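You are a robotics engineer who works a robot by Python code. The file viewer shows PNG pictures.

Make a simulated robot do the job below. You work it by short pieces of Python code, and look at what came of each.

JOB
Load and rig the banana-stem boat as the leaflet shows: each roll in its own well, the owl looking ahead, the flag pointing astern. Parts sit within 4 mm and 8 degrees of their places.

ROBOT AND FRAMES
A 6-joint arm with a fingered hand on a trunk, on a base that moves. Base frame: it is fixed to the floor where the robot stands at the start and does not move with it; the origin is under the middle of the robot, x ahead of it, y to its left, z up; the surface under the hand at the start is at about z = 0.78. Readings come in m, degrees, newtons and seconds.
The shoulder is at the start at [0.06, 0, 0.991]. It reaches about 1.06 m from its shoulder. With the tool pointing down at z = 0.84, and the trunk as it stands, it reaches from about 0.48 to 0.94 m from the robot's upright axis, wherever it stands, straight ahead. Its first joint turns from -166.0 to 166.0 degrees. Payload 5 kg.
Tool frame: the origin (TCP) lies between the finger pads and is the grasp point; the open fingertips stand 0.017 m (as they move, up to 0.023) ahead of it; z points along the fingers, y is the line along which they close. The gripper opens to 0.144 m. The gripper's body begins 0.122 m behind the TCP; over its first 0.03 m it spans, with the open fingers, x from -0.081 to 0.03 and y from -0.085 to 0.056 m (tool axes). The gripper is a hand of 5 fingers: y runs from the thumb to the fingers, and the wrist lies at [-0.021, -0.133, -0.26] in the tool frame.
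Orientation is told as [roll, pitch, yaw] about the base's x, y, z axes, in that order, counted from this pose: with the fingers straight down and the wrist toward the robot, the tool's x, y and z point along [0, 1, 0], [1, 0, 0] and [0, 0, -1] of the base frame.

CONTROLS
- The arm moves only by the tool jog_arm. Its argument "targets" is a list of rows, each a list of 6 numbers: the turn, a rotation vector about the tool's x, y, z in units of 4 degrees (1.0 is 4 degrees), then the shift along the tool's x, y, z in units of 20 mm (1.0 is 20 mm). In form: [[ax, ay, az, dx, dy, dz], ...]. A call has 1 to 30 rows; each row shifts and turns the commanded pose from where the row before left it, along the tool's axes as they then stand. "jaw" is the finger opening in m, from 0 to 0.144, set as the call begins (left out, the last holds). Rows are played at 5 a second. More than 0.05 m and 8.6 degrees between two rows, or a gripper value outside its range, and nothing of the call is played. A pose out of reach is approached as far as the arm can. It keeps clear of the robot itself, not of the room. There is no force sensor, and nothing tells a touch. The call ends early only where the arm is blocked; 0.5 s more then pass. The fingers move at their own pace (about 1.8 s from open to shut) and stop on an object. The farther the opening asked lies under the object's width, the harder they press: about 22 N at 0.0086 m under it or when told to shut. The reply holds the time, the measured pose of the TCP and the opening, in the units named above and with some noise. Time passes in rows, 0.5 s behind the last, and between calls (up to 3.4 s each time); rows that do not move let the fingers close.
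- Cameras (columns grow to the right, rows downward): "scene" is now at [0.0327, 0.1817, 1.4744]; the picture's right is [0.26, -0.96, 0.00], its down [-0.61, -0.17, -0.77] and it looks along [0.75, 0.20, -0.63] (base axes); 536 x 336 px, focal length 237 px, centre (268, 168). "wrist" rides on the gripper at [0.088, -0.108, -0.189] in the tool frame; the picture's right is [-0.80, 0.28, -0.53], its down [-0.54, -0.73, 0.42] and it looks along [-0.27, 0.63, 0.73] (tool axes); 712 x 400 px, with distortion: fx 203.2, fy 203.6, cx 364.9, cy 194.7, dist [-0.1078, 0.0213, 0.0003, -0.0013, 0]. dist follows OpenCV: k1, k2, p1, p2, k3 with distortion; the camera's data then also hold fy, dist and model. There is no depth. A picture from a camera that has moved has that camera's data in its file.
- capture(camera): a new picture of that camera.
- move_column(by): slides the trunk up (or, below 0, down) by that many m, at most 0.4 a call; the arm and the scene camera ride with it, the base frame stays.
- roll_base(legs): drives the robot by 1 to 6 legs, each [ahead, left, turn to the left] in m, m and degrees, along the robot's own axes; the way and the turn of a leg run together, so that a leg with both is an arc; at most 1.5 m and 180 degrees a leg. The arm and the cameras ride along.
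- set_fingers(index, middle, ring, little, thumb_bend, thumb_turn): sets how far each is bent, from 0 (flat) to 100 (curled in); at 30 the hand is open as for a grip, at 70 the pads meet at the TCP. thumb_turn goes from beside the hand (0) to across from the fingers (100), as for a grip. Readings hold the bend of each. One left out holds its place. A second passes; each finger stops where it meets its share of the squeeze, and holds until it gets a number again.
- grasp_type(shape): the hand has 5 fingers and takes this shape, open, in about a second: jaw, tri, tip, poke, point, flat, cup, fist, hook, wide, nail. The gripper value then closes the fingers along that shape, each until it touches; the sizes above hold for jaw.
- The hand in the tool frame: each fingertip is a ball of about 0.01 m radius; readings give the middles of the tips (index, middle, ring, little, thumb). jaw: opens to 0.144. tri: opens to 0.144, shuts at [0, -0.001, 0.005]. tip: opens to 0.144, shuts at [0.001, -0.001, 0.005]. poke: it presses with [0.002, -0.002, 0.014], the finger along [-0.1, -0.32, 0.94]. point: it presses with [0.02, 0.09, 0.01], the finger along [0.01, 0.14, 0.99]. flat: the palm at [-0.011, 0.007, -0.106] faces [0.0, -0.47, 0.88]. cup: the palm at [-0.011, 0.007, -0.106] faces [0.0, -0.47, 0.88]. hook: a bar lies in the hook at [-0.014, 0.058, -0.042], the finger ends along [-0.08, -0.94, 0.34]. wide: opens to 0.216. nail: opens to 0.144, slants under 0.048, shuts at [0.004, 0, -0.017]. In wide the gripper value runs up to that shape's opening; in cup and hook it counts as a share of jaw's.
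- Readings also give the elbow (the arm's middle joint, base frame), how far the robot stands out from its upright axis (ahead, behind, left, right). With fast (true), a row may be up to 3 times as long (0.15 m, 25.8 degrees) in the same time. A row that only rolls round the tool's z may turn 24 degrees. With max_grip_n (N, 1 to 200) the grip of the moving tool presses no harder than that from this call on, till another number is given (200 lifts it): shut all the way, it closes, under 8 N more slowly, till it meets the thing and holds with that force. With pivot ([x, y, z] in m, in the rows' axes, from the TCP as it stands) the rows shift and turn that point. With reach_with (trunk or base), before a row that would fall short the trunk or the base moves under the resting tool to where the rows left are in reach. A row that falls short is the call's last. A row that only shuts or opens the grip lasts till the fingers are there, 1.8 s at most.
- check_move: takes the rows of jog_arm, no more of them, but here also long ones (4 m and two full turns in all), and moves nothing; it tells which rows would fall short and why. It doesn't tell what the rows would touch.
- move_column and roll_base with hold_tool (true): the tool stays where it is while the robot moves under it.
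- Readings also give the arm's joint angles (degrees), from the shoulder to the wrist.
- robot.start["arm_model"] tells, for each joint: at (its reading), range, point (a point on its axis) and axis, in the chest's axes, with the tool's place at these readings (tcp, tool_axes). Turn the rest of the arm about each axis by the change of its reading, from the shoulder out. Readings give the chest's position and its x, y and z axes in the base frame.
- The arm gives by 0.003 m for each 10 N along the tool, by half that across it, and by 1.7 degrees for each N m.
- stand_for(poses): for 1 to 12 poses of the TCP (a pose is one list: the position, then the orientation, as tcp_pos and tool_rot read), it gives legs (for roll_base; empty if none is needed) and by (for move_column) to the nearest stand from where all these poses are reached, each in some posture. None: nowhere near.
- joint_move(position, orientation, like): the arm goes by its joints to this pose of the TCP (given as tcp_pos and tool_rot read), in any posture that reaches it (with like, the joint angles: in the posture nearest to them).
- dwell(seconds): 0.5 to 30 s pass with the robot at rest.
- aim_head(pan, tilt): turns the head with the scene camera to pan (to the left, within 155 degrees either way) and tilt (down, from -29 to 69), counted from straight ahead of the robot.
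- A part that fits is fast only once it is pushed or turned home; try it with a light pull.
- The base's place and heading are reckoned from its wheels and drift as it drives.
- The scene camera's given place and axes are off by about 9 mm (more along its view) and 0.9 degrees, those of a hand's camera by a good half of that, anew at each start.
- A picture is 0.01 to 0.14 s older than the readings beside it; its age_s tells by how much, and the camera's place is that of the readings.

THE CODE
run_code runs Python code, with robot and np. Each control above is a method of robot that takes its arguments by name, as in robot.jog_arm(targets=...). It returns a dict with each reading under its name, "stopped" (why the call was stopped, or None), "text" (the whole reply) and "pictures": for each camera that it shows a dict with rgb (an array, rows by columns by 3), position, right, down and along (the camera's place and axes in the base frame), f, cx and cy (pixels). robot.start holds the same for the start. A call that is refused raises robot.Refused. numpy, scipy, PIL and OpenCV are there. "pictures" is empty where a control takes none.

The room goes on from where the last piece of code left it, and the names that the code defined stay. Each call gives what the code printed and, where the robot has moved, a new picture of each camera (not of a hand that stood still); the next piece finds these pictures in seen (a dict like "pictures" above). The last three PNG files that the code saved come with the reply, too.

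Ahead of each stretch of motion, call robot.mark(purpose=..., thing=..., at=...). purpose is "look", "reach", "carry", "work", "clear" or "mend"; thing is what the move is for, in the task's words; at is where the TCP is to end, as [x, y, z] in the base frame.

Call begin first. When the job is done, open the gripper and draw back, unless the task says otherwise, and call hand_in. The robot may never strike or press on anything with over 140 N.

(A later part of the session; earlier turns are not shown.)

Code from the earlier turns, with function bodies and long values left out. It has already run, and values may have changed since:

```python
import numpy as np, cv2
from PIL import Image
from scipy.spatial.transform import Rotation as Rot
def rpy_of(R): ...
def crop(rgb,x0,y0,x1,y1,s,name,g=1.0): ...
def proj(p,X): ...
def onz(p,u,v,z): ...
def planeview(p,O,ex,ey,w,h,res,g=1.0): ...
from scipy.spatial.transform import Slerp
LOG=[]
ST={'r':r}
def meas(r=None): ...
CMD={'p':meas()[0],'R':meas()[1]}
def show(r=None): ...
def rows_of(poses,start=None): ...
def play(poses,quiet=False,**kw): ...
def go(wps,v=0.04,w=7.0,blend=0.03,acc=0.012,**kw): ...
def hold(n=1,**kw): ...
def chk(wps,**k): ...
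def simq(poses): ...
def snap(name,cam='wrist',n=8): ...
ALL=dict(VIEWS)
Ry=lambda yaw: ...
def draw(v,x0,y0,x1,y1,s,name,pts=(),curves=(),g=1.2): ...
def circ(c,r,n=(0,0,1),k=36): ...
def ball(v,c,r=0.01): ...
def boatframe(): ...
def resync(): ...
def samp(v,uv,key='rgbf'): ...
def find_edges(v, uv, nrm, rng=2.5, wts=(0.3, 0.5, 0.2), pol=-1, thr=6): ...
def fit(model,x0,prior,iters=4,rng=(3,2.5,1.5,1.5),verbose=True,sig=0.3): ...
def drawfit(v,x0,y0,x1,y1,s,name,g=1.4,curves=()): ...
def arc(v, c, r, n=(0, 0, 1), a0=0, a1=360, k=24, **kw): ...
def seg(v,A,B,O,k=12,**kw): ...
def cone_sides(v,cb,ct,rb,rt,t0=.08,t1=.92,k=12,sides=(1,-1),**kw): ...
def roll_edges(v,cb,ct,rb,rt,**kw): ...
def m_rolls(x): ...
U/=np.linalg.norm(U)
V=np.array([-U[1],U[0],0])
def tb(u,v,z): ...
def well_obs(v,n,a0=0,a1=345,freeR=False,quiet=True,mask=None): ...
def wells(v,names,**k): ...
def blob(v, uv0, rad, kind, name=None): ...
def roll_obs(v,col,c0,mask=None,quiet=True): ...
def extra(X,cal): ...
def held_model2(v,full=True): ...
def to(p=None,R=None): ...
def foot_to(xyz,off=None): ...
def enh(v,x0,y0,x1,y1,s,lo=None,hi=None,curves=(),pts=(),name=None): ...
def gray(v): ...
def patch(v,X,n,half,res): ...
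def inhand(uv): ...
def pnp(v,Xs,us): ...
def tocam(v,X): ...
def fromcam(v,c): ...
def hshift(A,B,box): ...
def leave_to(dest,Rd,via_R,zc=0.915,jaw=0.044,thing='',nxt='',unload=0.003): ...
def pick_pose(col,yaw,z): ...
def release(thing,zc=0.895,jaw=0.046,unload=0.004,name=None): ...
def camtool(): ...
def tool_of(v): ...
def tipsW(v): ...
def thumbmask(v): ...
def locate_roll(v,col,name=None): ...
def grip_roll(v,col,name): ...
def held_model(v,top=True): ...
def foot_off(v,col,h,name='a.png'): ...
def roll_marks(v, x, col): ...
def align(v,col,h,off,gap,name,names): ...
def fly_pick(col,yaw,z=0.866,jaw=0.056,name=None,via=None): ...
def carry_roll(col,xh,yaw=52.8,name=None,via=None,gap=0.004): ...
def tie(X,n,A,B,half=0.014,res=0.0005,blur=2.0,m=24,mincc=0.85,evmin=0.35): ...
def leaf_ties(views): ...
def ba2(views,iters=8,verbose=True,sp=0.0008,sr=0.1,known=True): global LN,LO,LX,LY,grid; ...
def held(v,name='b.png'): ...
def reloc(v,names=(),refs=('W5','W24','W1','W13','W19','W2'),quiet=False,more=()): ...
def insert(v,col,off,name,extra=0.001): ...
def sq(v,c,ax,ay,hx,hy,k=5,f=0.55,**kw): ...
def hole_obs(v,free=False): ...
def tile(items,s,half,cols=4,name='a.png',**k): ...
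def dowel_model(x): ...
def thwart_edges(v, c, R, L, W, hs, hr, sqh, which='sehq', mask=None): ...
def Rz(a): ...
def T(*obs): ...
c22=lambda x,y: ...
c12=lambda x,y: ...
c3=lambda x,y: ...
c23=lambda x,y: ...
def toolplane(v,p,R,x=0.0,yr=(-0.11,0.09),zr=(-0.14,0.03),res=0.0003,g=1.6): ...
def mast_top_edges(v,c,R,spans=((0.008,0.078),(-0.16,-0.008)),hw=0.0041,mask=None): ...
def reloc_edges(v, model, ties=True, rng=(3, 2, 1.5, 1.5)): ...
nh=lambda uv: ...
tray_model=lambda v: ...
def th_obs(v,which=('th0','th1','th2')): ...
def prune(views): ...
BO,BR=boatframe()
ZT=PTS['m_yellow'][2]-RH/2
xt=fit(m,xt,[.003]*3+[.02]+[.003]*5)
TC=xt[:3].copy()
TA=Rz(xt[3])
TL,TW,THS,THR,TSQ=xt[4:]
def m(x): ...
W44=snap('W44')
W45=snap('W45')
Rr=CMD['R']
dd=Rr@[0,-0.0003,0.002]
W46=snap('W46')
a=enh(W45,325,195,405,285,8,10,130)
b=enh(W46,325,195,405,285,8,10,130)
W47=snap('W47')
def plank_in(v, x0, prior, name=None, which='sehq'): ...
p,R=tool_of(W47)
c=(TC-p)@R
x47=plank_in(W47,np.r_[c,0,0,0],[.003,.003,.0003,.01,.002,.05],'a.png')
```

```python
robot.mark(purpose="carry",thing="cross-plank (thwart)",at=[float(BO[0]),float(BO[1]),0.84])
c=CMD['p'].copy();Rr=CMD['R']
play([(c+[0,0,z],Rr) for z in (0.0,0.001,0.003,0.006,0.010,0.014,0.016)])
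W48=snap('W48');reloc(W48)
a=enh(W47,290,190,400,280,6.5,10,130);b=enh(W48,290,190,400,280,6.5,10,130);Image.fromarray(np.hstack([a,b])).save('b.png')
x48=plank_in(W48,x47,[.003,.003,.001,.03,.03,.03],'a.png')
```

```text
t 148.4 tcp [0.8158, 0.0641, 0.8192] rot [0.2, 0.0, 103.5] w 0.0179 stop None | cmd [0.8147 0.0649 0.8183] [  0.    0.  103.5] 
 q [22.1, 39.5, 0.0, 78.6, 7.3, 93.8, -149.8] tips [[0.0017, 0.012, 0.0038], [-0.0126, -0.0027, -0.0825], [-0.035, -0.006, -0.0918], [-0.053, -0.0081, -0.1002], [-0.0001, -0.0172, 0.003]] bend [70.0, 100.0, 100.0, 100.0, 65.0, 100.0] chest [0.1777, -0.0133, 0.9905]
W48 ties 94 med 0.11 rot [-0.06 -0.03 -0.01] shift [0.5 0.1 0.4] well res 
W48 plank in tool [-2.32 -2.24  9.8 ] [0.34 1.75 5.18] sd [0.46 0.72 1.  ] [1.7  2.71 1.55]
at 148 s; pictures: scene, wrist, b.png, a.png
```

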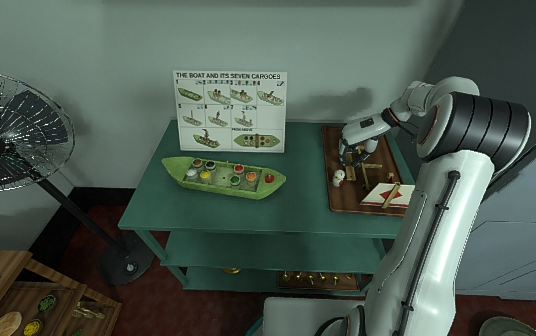

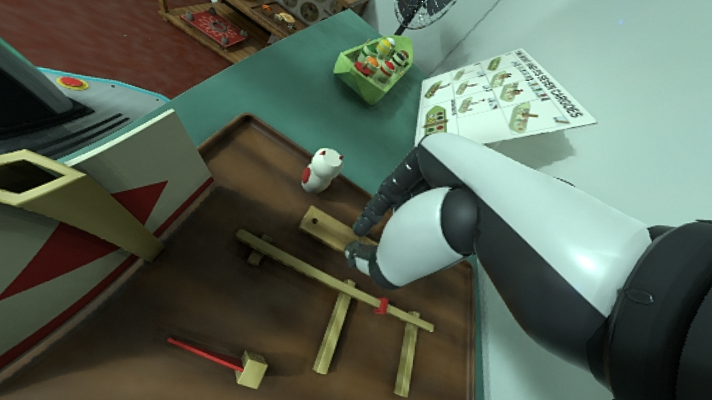

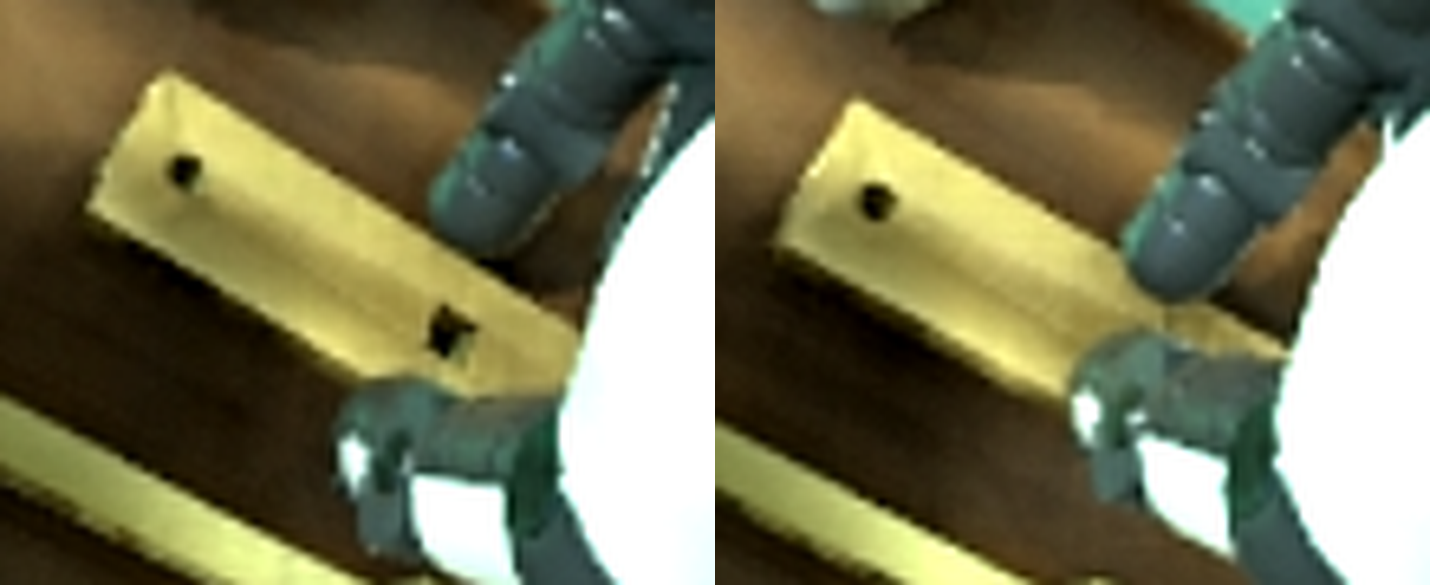

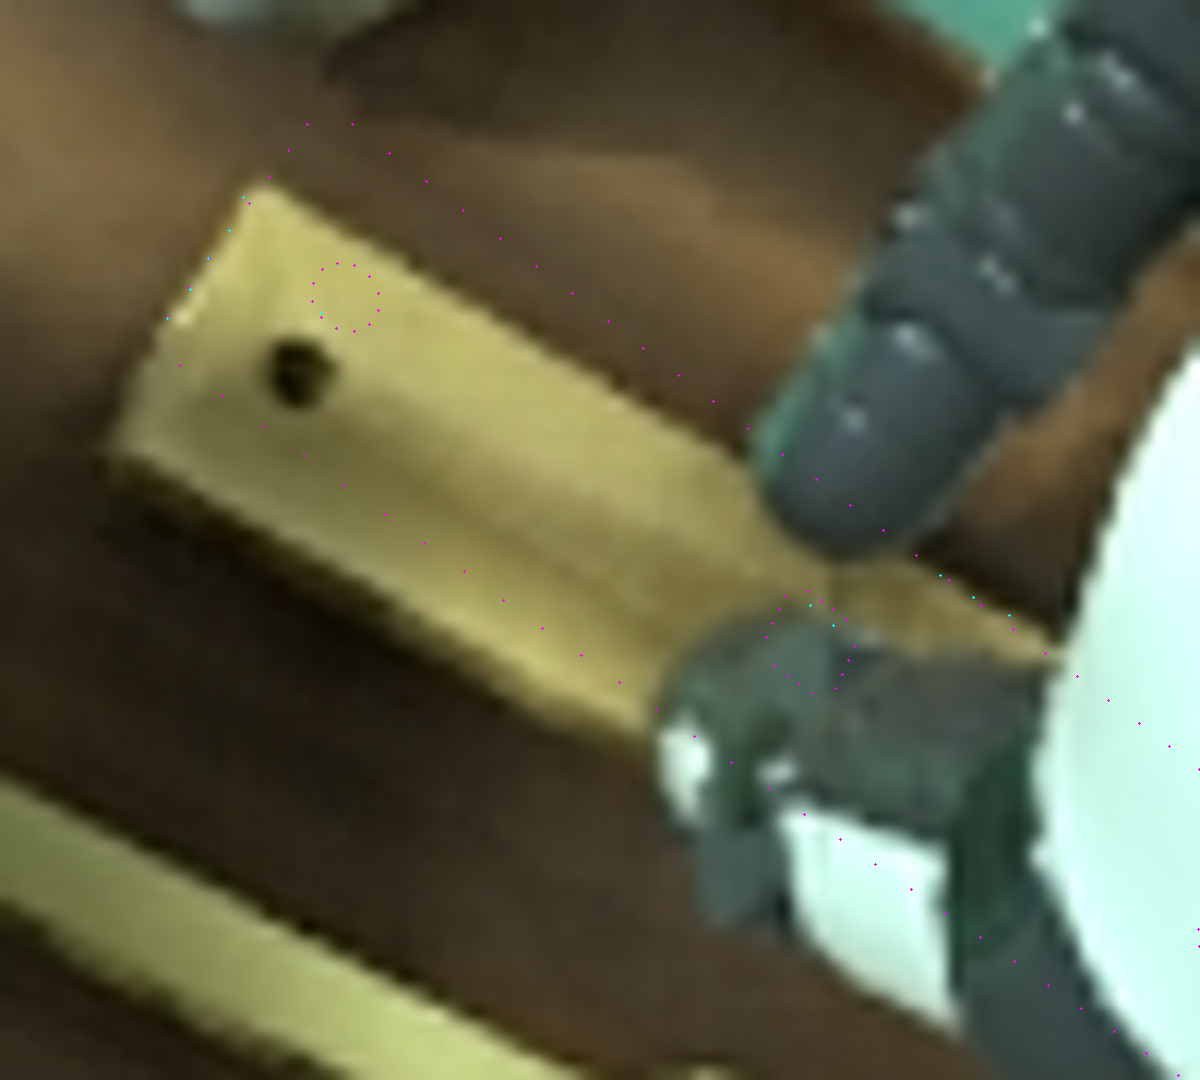

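```python
def plank_world(v,c0,a0,name=None):
    mk=thumbmask(v);iu=proj(v,tipsW(v)[0])[0];mask=lambda uv:mk(uv)&(np.linalg.norm(uv-iu,axis=1)>11)&(uv[:,0]<376)
    x=fit(lambda x:thwart_edges(v,np.r_[x[:2],TC[2]],Rz(x[2]),TL,TW,THS,THR,TSQ,'seh',mask),np.r_[c0[:2],a0],[.004,.004,.05],rng=(4,3,1.5,1.2))
    if name: drawfit(v,290,190,390,280,10,name,g=1.5)
    return np.r_[x[:2],TC[2]],x[2]
TC2,TA2=plank_world(W48,TC+0.0035*TA[:,1],xt[3]+0.01,'b.png');print((TC2-TC)@TA*1e3,np.degrees(TA2))
p,R=tool_of(W48)
RT=Rot.from_rotvec([np.radians(-2.5),0,0]).as_matrix()
Rr=Ry(np.degrees(TA2)+90+0.1)@RT
want=np.r_[TC2[:2],0.8026]-Rr@[-0.002,0.0,0];want[2]=0.8026;dd=want-p;print(dd)
c=CMD['p'].copy();R0_=CMD['R'];tgt=c+dd;tgt[2]=0.8012
robot.mark(purpose="mend",thing="cross-plank (thwart): grip it anew",at=[float(x) for x in want])
sl=Slerp([0,1],Rot.from_matrix([R0_,Rr]))
play([(c+dd*[k/4,k/4,0.0],sl(k/4).as_matrix()) for k in range(1,5)]+[(np.r_[tgt[:2],z],Rr) for z in (0.815,0.810,0.806,0.8035,0.802,0.8012)],jaw=0.039)
W49=snap('W49');reloc(W49);p,R=tool_of(W49);print('plank in tool',((TC2-p)@R*1e3).round(1),p,rpy_of(R));print('tips z',tipsW(W49)[[0,4],2]-ZT)
crop(W49['rgb'],290,190,400,290,10,'a.png',1.6)
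```

```text
fit [0.8206 0.0689 0.2658] sd*1e3 [0.16 0.19 4.  ] n 46 mad px 0.38
[1.0263 5.1505 0.    ] 15.227673848731813
[ 0.0012  0.0041 -0.015 ]
t 150.7 tcp [0.8169, 0.0679, 0.8045] rot [0.1, -2.4, 104.9] w 0.0398 stop None | cmd [0.8159 0.0689 0.8012] [  0.   -2.5 105.3] 
 q [22.5, 42.2, 0.0, 77.2, 8.2, 95.3, -153.0] tips [[0.0005, 0.0299, 0.0054], [-0.013, -0.0056, -0.0666], [-0.0357, -0.0104, -0.0784], [-0.0508, -0.0114, -0.0883], [0.0005, -0.0297, 0.0043]] bend [58.0, 93.0, 95.0, 96.0, 59.0, 100.0] chest [0.1773, -0.0134, 0.9907]
W49 ties 86 med 0.1 rot [-0.04  0.02 -0.02] shift [-0.5  0.1 -0.5] well res 
plank in tool [-1.5 -0.3 10.1] [0.8192 0.0684 0.8037] [ -0.0078  -2.3461 104.9462]
tips z [0.0118 0.0105]
at 151 s; pictures: scene, wrist, b.png, a.png
```

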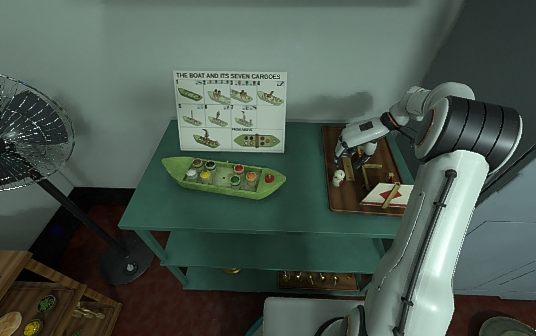

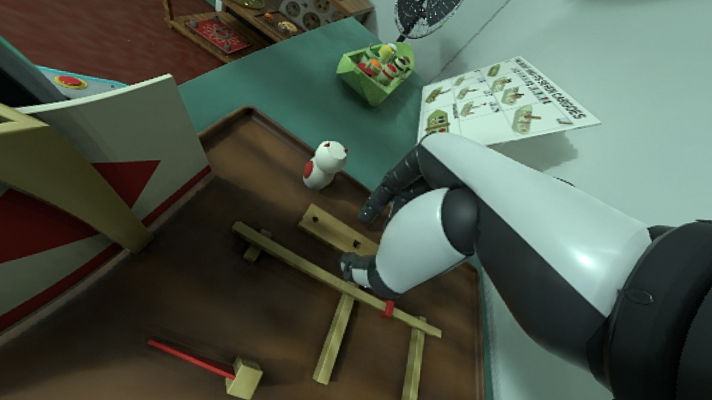

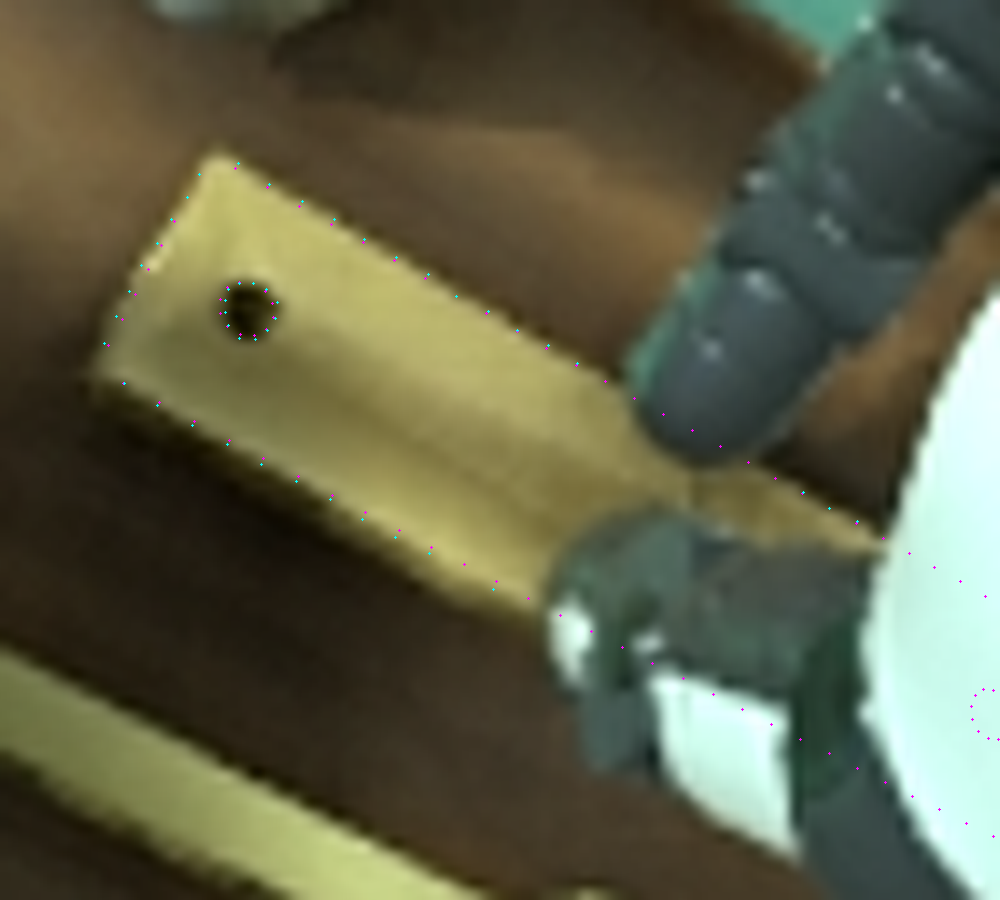

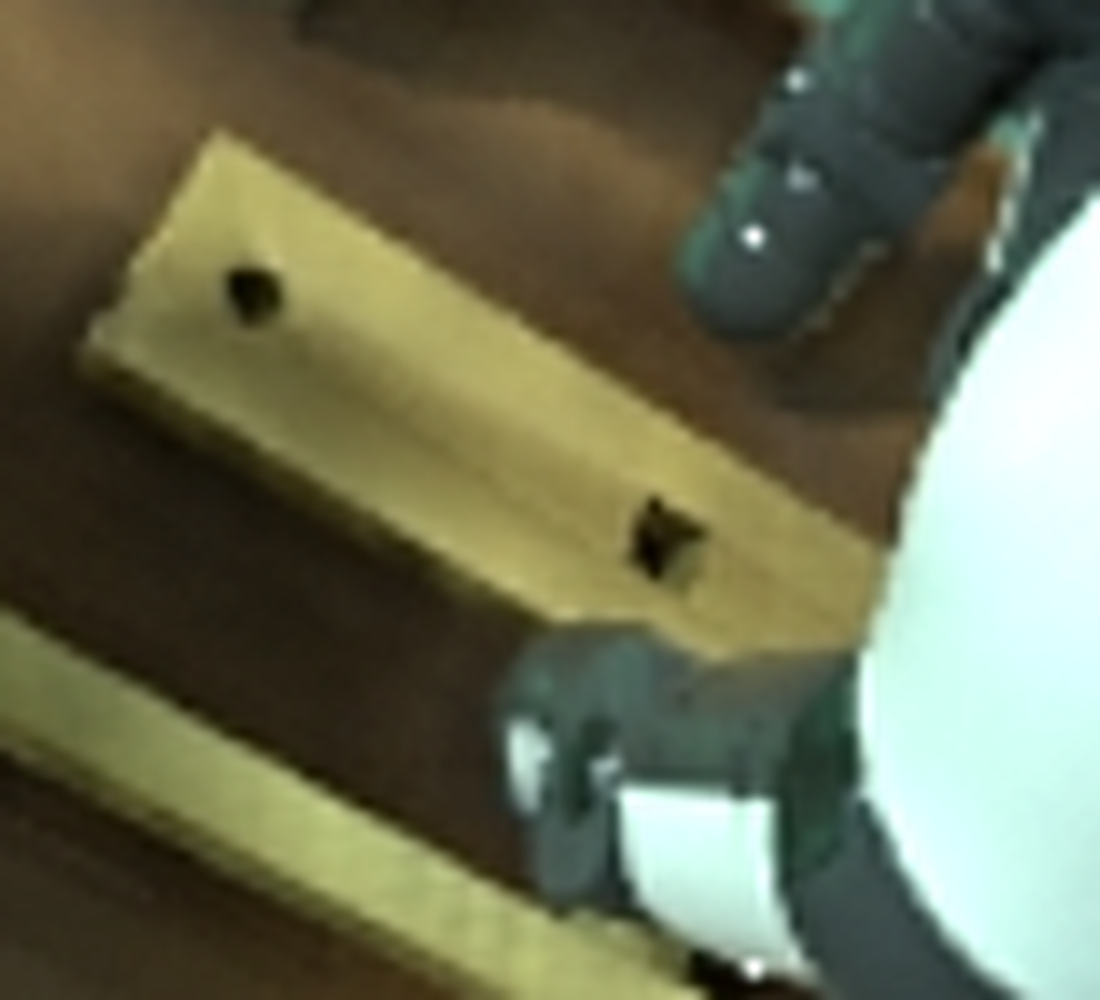

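```python
c=CMD['p'].copy();R0_=CMD['R'];Rr=Ry(np.degrees(TA2)+90+0.1);sl=Slerp([0,1],Rot.from_matrix([R0_,Rr]))
play([(c+[0,0,-0.0002*k/3],sl(k/3).as_matrix()) for k in range(1,4)])
W50=snap('W50');reloc(W50);p,R=tool_of(W50);print('plank in tool',((TC2-p)@R*1e3).round(1),p,rpy_of(R));print('tips z',tipsW(W50)[[0,4],2]-ZT)
hold(1,jaw=0.0,max_grip_n=8)
W51=snap('W51');reloc(W51);p,R=tool_of(W51);print('plank in tool',((TC2-p)@R*1e3).round(1),p,rpy_of(R));print('tips z',tipsW(W51)[[0,4],2]-ZT)
a=enh(W50,320,195,400,285,8,10,130);b=enh(W51,320,195,400,285,8,10,130);Image.fromarray(np.hstack([a,b])).save('b.png')
x51=plank_in(W51,np.r_[(TC2-p)@R,0,0,0],[.003,.003,.0003,.005,.002,.05],'a.png')
```

```text
t 151.8 tcp [0.817, 0.0689, 0.8041] rot [0.2, 0.0, 105.0] w 0.0391 stop None | cmd [0.8159 0.0689 0.801 ] [  0.    0.  105.3] 
 q [21.4, 41.2, 0.0, 78.0, 7.3, 93.1, -150.8] tips [[0.0014, 0.0297, 0.0056], [-0.013, -0.0056, -0.0666], [-0.0357, -0.0104, -0.0784], [-0.0508, -0.0114, -0.0883], [-0.0001, -0.0309, 0.0034]] bend [59.0, 93.0, 95.0, 96.0, 59.0, 100.0] chest [0.1773, -0.0133, 0.9906]
W50 ties 87 med 0.1 rot [-0.09 -0.06  0.01] shift [ 0.2  0.4 -0.6] well res 
plank in tool [-2. -1.  9.] [0.8185 0.0694 0.8026] [  0.1029   0.1362 105.0214]
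tips z [0.0092 0.0115]
t 152.5 tcp [0.8163, 0.07, 0.8049] rot [0.1, -0.2, 105.1] w 0.0272 stop None | cmd [0.8159 0.0689 0.801 ] [  0.    0.  105.3] 
 q [21.5, 41.3, 0.0, 77.9, 7.5, 93.5, -151.2] tips [[-0.0004, 0.0279, 0.0071], [-0.013, -0.0056, -0.0666], [-0.0357, -0.0104, -0.0784], [-0.0508, -0.0114, -0.0883], [-0.0002, -0.0234, 0.005]] bend [59.0, 93.0, 95.0, 96.0, 63.0, 100.0] chest [0.1772, -0.0133, 0.9906]
W51 ties 89 med 0.11 rot [-0.09  0.06 -0.02] shift [-0.3  0.4 -0.4] well res 
plank in tool [-2.1 -2.   9.7] [0.8181 0.0703 0.8034] [  0.1407  -0.2911 105.072 ]
tips z [0.0086 0.0105]
W51 plank in tool [-2.1   0.9   9.59] [ 0.02 -0.    2.53] sd [0.12 0.2  0.31] [0.25 0.11 0.17]
at 152 s; pictures: scene, wrist, b.png, a.png
```

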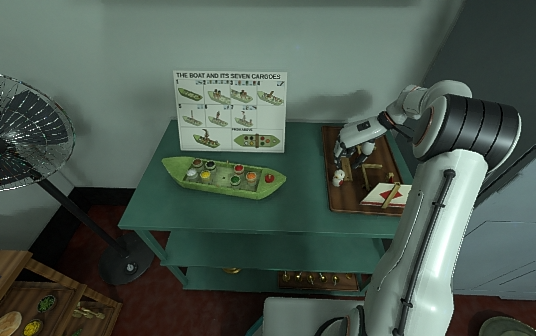

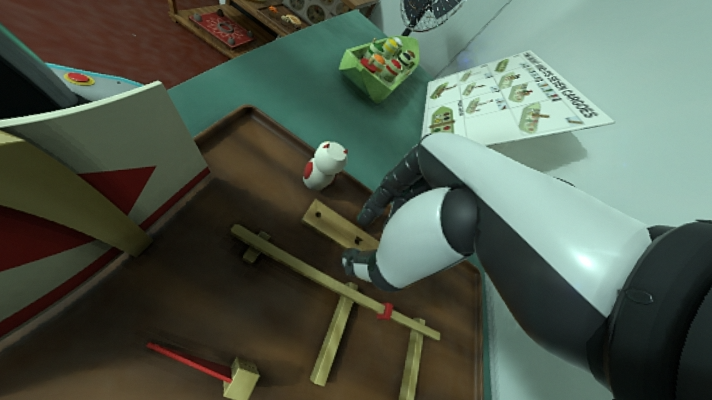

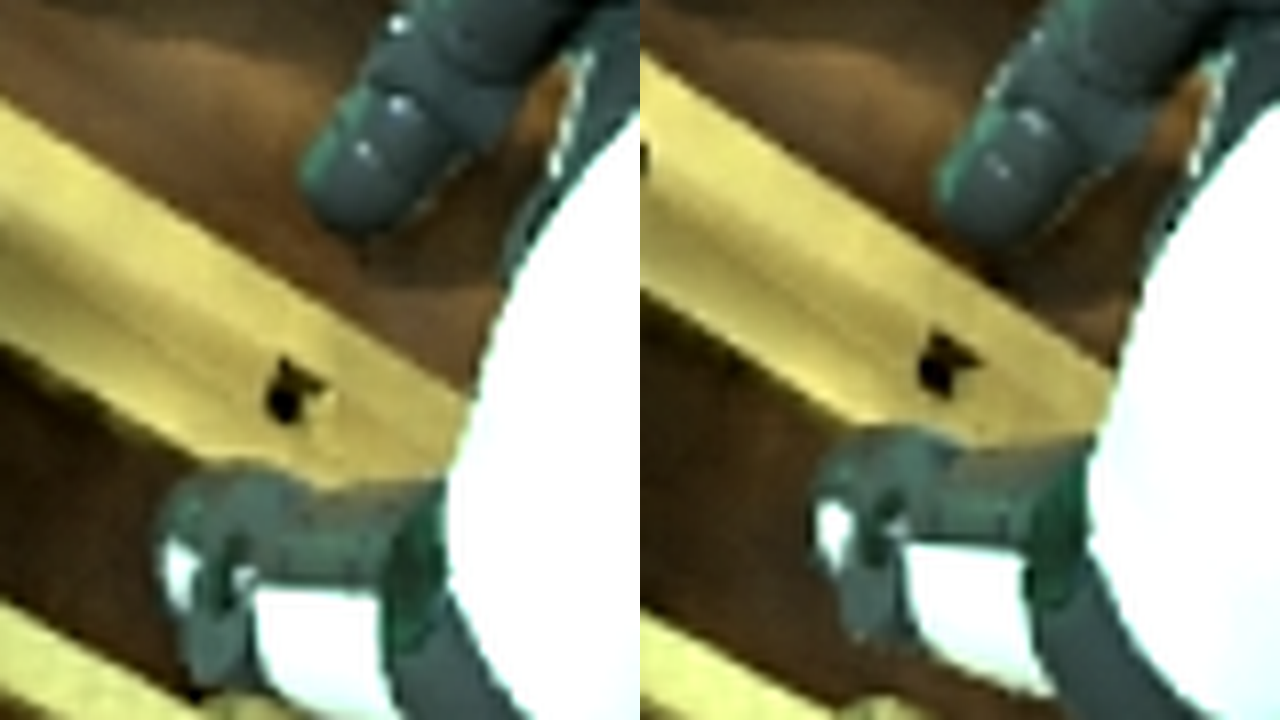

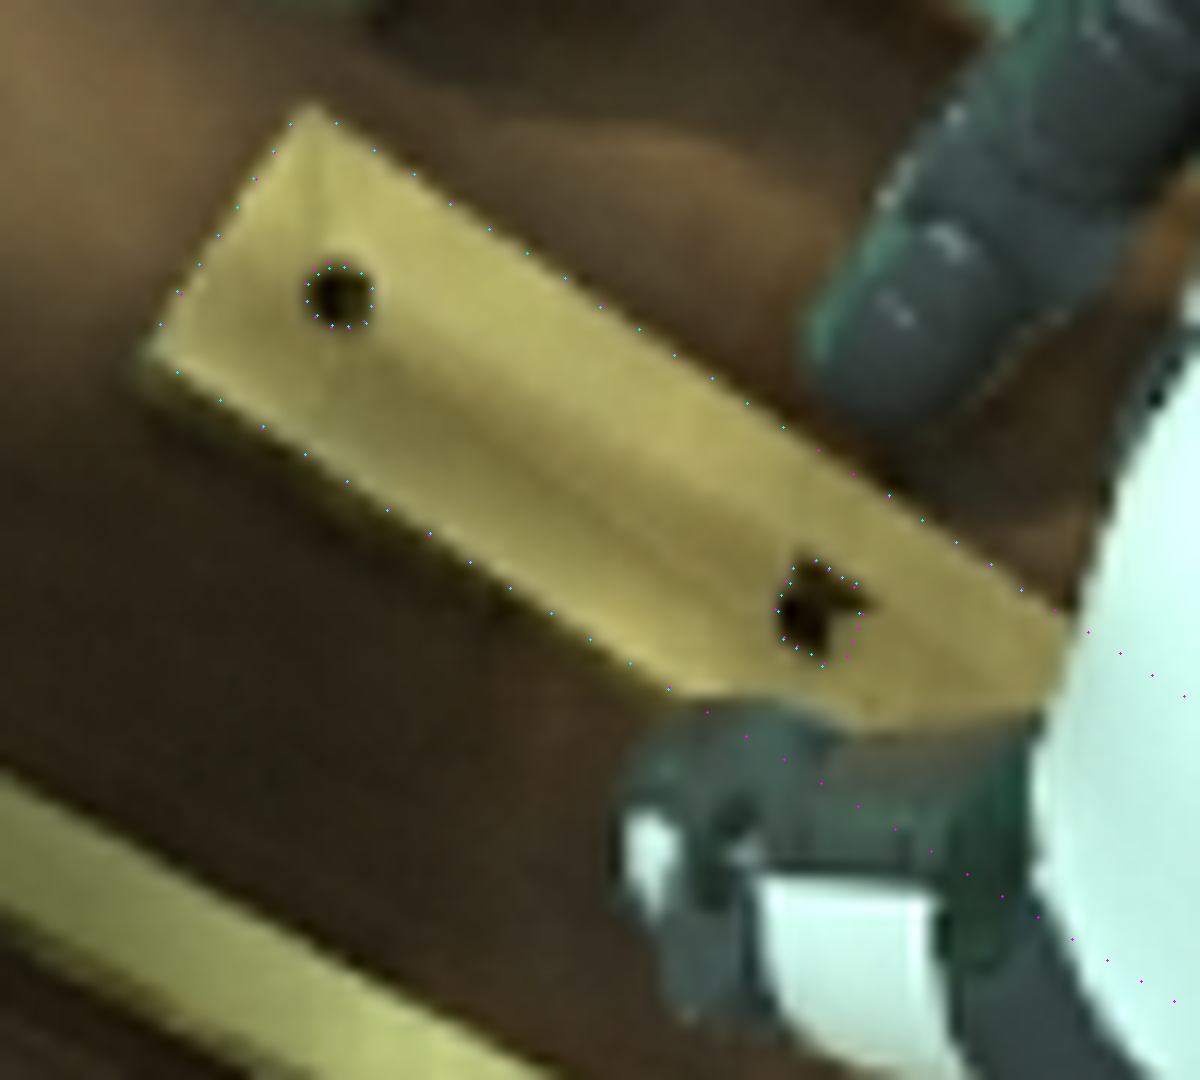

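```python
import inspect
r=robot.dwell(seconds=1.5); ST['r']=r; show()
W52=snap('W52'); reloc(W52,quiet=True)
x52=plank_in(W52,x51,[0.003,0.003,0.002,0.03,0.03,0.08],'p52.png')
```

```text
t 154.0 tcp [0.8166, 0.0699, 0.8046] rot [0.1, -0.4, 105.0] w 0.0232 stop None | cmd [0.8159 0.0689 0.801 ] [  0.    0.  105.3] 
 q [21.5, 41.3, 0.0, 78.0, 7.6, 93.5, -151.2] tips [[0.0, 0.0224, 0.0067], [-0.0119, -0.0049, -0.0767], [-0.0349, -0.009, -0.087], [-0.0519, -0.0098, -0.0957], [0.0002, -0.0209, 0.0045]] bend [62.0, 98.0, 99.0, 100.0, 64.0, 100.0] chest [0.1772, -0.0132, 0.9906]
W52 plank in tool [-2.23  1.87  8.45] [ 0.71 -0.29  3.34] sd [0.18 0.38 0.65] [0.68 1.05 0.61]
at 154 s; pictures: scene, wrist, p52.png
```

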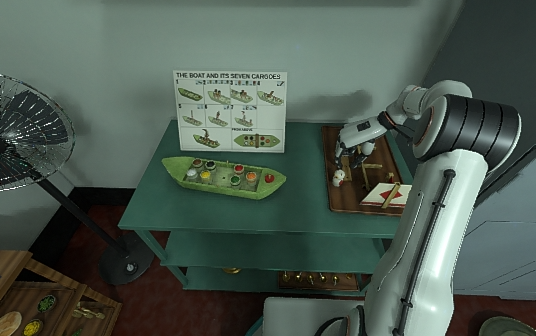

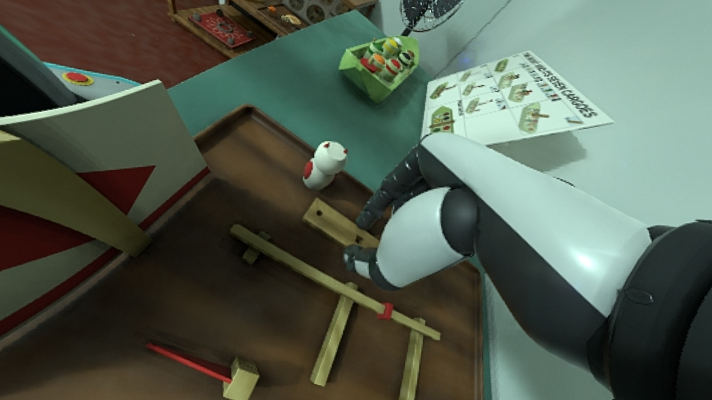

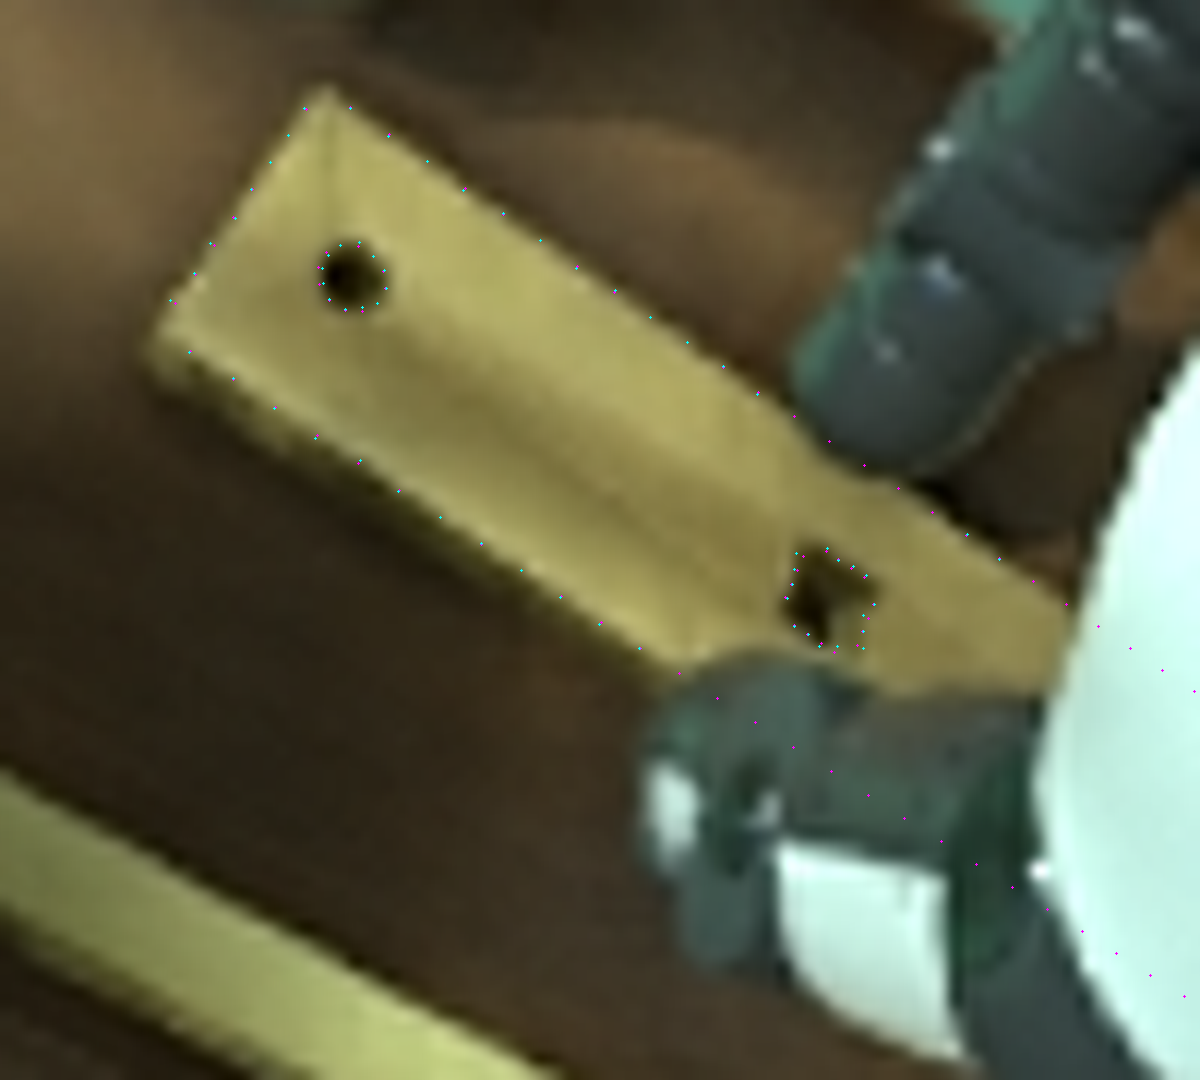

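```python
robot.mark(purpose="carry",thing="cross-plank (thwart)",at=[float(BO[0]),float(BO[1]),0.84])
p=CMD['p'].copy();R=CMD['R']
play([(p+[0,0,dz],R) for dz in (0.0015,0.003,0.0045,0.006,0.008,0.011,0.015,0.020,0.025,0.028)])
W53=snap('W53'); reloc(W53,quiet=True)
x53=plank_in(W53,x52,[0.003,0.003,0.002,0.05,0.08,0.08],'p53.png')
```

```text
t 156.4 tcp [0.8169, 0.0689, 0.8283] rot [0.2, 0.2, 105.0] w 0.0 stop None | cmd [0.8159 0.0689 0.829 ] [  0.    0.  105.3] 
 q [21.5, 39.5, 0.0, 77.1, 5.8, 96.1, -150.7] tips [[0.0023, 0.0083, 0.0062], [-0.0113, -0.005, -0.0673], [-0.0345, -0.01, -0.0791], [-0.0522, -0.0123, -0.0881], [0.0001, -0.0101, 0.0042]] bend [69.0, 93.0, 95.0, 96.0, 70.0, 100.0] chest [0.1777, -0.0133, 0.9905]
W53 plank in tool [-0.14  7.22  7.72] [-1.18 -5.54  1.03] sd [0.3  1.17 2.08] [1.87 4.01 2.13]
at 156 s; pictures: scene, wrist, p53.png
```

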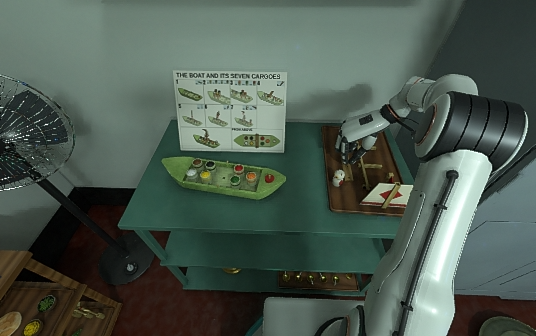

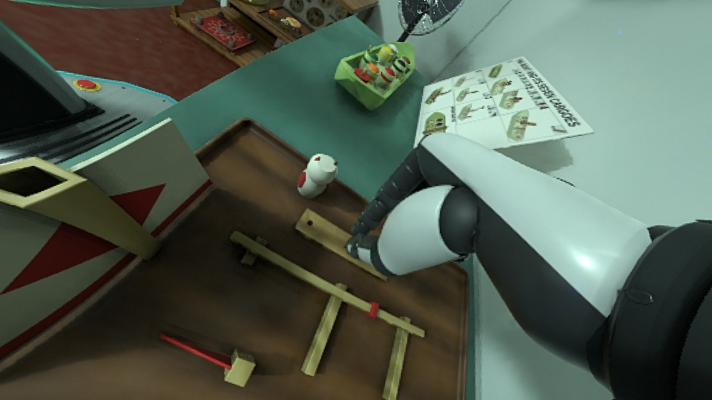

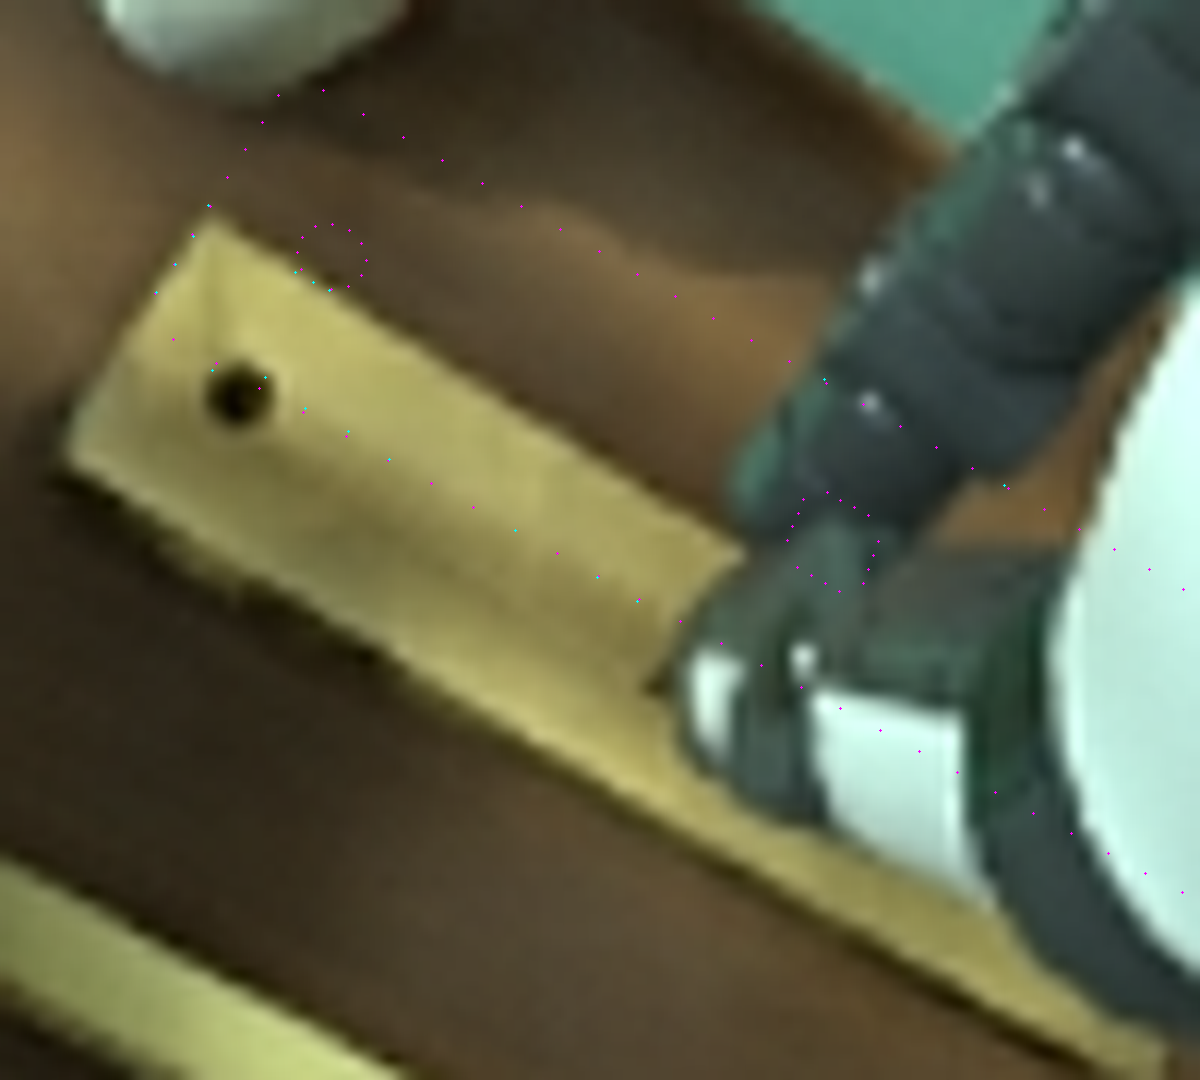

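```python
for k,v in ALL.items():
    if 'tips' in v and k[0] in 'WS' and int(''.join(c for c in k if c.isdigit()) or 0)>=38:
        print(k,v['tcp'].round(4),rpy_of(v['Rt']).round(1),v['tips'][0],v['tips'][4])
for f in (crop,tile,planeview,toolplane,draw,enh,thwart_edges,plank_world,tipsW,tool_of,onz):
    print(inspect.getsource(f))
print([ (l[2]['t'],l[2].get('shape'),l[2]['grip_width'],l[2]['fingertips'][0],l[2]['fingertips'][4],l[2]['bend']) for l in LOG[-14:]])
```

```text
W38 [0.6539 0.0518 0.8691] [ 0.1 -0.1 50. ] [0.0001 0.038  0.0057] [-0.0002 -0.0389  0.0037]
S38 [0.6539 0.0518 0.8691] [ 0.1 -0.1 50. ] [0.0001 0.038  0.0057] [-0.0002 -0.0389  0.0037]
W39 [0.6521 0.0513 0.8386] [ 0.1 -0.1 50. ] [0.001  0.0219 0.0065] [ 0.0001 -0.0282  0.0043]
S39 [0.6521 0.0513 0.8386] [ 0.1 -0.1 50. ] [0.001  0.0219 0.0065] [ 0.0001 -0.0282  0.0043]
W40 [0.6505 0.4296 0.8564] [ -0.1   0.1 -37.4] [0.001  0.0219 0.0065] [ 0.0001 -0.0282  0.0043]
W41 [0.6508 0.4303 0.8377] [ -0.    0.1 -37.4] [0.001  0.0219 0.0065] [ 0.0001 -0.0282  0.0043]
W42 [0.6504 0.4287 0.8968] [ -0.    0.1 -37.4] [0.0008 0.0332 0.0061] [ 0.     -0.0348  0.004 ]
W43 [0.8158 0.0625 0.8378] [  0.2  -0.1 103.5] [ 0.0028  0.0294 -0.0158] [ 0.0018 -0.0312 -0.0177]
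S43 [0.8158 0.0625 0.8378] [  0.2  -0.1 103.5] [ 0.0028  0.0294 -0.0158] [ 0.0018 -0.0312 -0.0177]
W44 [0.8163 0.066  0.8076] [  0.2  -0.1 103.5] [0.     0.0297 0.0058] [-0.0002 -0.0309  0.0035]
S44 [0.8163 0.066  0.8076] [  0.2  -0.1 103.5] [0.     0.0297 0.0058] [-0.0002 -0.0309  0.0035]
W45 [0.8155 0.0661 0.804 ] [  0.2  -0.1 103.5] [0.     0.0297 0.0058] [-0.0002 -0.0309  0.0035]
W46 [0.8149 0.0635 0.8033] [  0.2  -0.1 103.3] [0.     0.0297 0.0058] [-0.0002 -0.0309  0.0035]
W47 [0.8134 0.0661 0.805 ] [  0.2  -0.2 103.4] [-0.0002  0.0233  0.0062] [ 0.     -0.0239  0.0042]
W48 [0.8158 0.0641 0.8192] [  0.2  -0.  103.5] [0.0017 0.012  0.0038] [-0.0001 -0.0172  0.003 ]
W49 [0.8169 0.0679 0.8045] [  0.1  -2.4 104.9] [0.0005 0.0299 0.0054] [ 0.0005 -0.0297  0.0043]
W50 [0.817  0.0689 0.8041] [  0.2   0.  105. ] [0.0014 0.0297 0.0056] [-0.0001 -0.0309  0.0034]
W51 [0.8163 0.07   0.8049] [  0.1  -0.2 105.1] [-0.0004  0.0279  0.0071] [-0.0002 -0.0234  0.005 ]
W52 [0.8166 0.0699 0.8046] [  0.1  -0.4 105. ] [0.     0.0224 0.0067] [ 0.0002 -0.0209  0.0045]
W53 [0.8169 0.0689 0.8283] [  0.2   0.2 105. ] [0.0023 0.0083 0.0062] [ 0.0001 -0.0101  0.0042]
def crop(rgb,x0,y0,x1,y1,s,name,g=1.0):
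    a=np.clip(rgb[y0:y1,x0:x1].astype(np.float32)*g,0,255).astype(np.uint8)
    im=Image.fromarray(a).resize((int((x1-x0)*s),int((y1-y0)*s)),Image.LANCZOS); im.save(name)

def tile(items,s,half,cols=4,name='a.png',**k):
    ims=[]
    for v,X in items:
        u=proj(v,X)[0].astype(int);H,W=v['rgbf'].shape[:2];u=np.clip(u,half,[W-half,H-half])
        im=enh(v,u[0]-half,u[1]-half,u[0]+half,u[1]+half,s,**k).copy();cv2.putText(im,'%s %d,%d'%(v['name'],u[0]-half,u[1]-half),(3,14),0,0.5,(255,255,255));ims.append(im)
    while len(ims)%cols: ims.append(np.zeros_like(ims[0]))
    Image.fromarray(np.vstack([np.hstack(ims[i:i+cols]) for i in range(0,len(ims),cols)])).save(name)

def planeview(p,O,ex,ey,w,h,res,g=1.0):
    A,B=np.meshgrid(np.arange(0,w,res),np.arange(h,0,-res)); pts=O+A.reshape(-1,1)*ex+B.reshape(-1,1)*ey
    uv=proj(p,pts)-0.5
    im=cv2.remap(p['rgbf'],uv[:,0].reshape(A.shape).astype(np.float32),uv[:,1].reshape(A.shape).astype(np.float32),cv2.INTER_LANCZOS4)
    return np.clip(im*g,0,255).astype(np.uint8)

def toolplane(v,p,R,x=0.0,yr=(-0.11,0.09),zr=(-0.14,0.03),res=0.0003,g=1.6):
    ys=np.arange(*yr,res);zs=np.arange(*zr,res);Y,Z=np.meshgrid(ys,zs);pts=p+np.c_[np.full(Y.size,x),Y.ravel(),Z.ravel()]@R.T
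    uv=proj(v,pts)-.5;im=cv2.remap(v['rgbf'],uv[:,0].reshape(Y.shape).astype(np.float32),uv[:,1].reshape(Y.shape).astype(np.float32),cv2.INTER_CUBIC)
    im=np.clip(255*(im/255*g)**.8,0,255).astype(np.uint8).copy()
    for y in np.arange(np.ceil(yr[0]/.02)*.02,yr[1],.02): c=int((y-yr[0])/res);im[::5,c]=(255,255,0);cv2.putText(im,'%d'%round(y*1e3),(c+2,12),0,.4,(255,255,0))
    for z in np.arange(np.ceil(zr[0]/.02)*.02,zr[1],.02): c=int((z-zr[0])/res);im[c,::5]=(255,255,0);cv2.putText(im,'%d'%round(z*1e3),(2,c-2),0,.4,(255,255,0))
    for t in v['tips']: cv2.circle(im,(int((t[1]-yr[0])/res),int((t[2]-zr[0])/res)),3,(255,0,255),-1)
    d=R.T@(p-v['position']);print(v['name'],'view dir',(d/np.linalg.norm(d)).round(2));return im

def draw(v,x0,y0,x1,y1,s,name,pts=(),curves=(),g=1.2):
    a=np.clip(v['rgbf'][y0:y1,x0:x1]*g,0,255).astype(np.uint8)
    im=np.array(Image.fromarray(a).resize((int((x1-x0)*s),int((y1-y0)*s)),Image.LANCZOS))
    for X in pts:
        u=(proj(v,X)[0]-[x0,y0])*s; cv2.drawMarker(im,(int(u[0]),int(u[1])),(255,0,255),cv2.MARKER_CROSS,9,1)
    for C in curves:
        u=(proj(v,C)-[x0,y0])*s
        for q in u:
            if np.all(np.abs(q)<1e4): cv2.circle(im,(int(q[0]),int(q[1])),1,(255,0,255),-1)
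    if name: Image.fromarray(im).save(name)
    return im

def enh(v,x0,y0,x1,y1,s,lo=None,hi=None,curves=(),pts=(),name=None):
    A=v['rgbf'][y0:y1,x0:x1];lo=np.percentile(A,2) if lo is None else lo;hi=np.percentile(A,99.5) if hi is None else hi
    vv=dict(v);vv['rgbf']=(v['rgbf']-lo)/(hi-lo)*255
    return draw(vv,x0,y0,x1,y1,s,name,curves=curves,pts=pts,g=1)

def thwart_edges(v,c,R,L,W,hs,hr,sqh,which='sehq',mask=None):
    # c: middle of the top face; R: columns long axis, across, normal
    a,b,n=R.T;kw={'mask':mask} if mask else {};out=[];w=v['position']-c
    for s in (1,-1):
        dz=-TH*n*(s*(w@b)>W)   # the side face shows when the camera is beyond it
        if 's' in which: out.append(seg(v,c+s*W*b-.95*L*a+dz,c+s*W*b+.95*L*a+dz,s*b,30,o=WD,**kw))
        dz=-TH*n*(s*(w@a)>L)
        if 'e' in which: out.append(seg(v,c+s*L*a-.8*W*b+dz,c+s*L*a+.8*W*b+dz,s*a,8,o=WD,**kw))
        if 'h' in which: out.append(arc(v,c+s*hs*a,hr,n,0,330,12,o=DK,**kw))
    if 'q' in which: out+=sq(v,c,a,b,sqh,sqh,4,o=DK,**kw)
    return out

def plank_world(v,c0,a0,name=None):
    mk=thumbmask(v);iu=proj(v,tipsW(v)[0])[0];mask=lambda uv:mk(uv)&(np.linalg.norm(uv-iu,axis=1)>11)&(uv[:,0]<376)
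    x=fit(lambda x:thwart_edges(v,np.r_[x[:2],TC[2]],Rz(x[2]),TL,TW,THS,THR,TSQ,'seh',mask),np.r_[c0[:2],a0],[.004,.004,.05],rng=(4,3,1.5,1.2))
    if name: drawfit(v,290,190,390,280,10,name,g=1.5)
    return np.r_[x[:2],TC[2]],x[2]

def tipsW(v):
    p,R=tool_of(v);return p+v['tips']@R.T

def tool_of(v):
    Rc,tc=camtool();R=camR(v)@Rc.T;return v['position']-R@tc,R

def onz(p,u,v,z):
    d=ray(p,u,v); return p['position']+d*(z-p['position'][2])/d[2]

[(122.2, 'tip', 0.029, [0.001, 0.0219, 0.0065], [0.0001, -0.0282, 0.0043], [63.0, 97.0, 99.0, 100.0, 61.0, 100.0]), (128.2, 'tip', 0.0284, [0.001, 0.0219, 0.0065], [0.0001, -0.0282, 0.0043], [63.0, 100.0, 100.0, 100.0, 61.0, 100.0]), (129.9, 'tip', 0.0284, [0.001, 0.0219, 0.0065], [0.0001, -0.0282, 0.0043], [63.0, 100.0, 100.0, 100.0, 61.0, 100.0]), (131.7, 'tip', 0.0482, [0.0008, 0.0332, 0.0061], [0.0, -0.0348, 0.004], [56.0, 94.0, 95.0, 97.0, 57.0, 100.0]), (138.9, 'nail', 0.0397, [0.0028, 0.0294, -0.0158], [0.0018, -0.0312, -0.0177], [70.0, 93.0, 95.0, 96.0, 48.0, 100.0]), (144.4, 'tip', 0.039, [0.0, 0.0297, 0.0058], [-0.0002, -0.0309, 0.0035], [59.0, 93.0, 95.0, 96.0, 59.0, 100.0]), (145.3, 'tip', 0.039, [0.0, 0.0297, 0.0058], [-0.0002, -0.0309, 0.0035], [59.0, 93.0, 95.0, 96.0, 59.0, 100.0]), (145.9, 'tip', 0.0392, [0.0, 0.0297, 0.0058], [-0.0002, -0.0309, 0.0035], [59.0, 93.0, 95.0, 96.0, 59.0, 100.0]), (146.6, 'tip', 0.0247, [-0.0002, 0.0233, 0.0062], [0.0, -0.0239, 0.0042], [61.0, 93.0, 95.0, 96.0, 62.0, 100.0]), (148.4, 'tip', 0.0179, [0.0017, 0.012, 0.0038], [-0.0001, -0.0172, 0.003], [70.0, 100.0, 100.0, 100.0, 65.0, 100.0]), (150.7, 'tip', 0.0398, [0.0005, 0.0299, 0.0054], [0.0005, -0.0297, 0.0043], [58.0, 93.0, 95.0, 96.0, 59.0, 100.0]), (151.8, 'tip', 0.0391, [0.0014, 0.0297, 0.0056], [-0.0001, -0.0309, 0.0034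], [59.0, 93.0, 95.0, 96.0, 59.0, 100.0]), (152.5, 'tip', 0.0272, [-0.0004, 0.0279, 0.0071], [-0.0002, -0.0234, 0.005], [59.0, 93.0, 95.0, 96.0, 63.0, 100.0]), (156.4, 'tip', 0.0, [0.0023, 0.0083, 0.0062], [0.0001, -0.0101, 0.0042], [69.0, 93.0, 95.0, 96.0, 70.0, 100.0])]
at 156 s; pictures: none, as the robot has not moved
```

```python
TC3,TA3=plank_world(W53,TC2+[0,0.003,0],np.radians(18.5),'a.png');print(TC3,np.degrees(TA3))
U3=np.r_[U[:2],0];V3=np.r_[V[:2],0]
S53=snap('S53','scene',12)
def top(v,z,g=1.8):
    im=planeview(v,tb(0.56,0.02,z),-V3,U3,0.52,0.56,0.0008,g).copy()
    for u in np.arange(0.6,1.11,0.05): r=int((0.56+0.56-u)/0.0008); im[r,::6]=(255,255,0); cv2.putText(im,'%.2f'%u,(2,r-2),0,.4,(255,255,0))
    for w in np.arange(0,-0.5,-0.05): c=int((0.02-w)/0.0008); im[::6,c]=(255,255,0); cv2.putText(im,'%.2f'%w,(c+2,12),0,.4,(255,255,0))
    return im
Image.fromarray(np.hstack([top(W53,ZT),top(ALL['S1'] if 'S1' in ALL else S53,ZT)])).save('b.png')
v=ALL['W43'];p,R=tool_of(v)
a=toolplane(v,p,R,0.002,zr=(-0.10,0.02));b=toolplane(ALL['S43'],p,R,0.002,zr=(-0.10,0.02))
Image.fromarray(np.hstack([a,b])).save('c.png')
```

```text
fit [0.8207 0.07   0.2386] sd*1e3 [0.12 0.13 3.17] n 51 mad px 0.09
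[0.8207 0.07   0.7936] 13.6703927558135
W43 view dir [-0.36  0.45  0.82]
S43 view dir [-0.68 -0.27  0.68]
at 156 s; pictures: a.png, b.png, c.png
```

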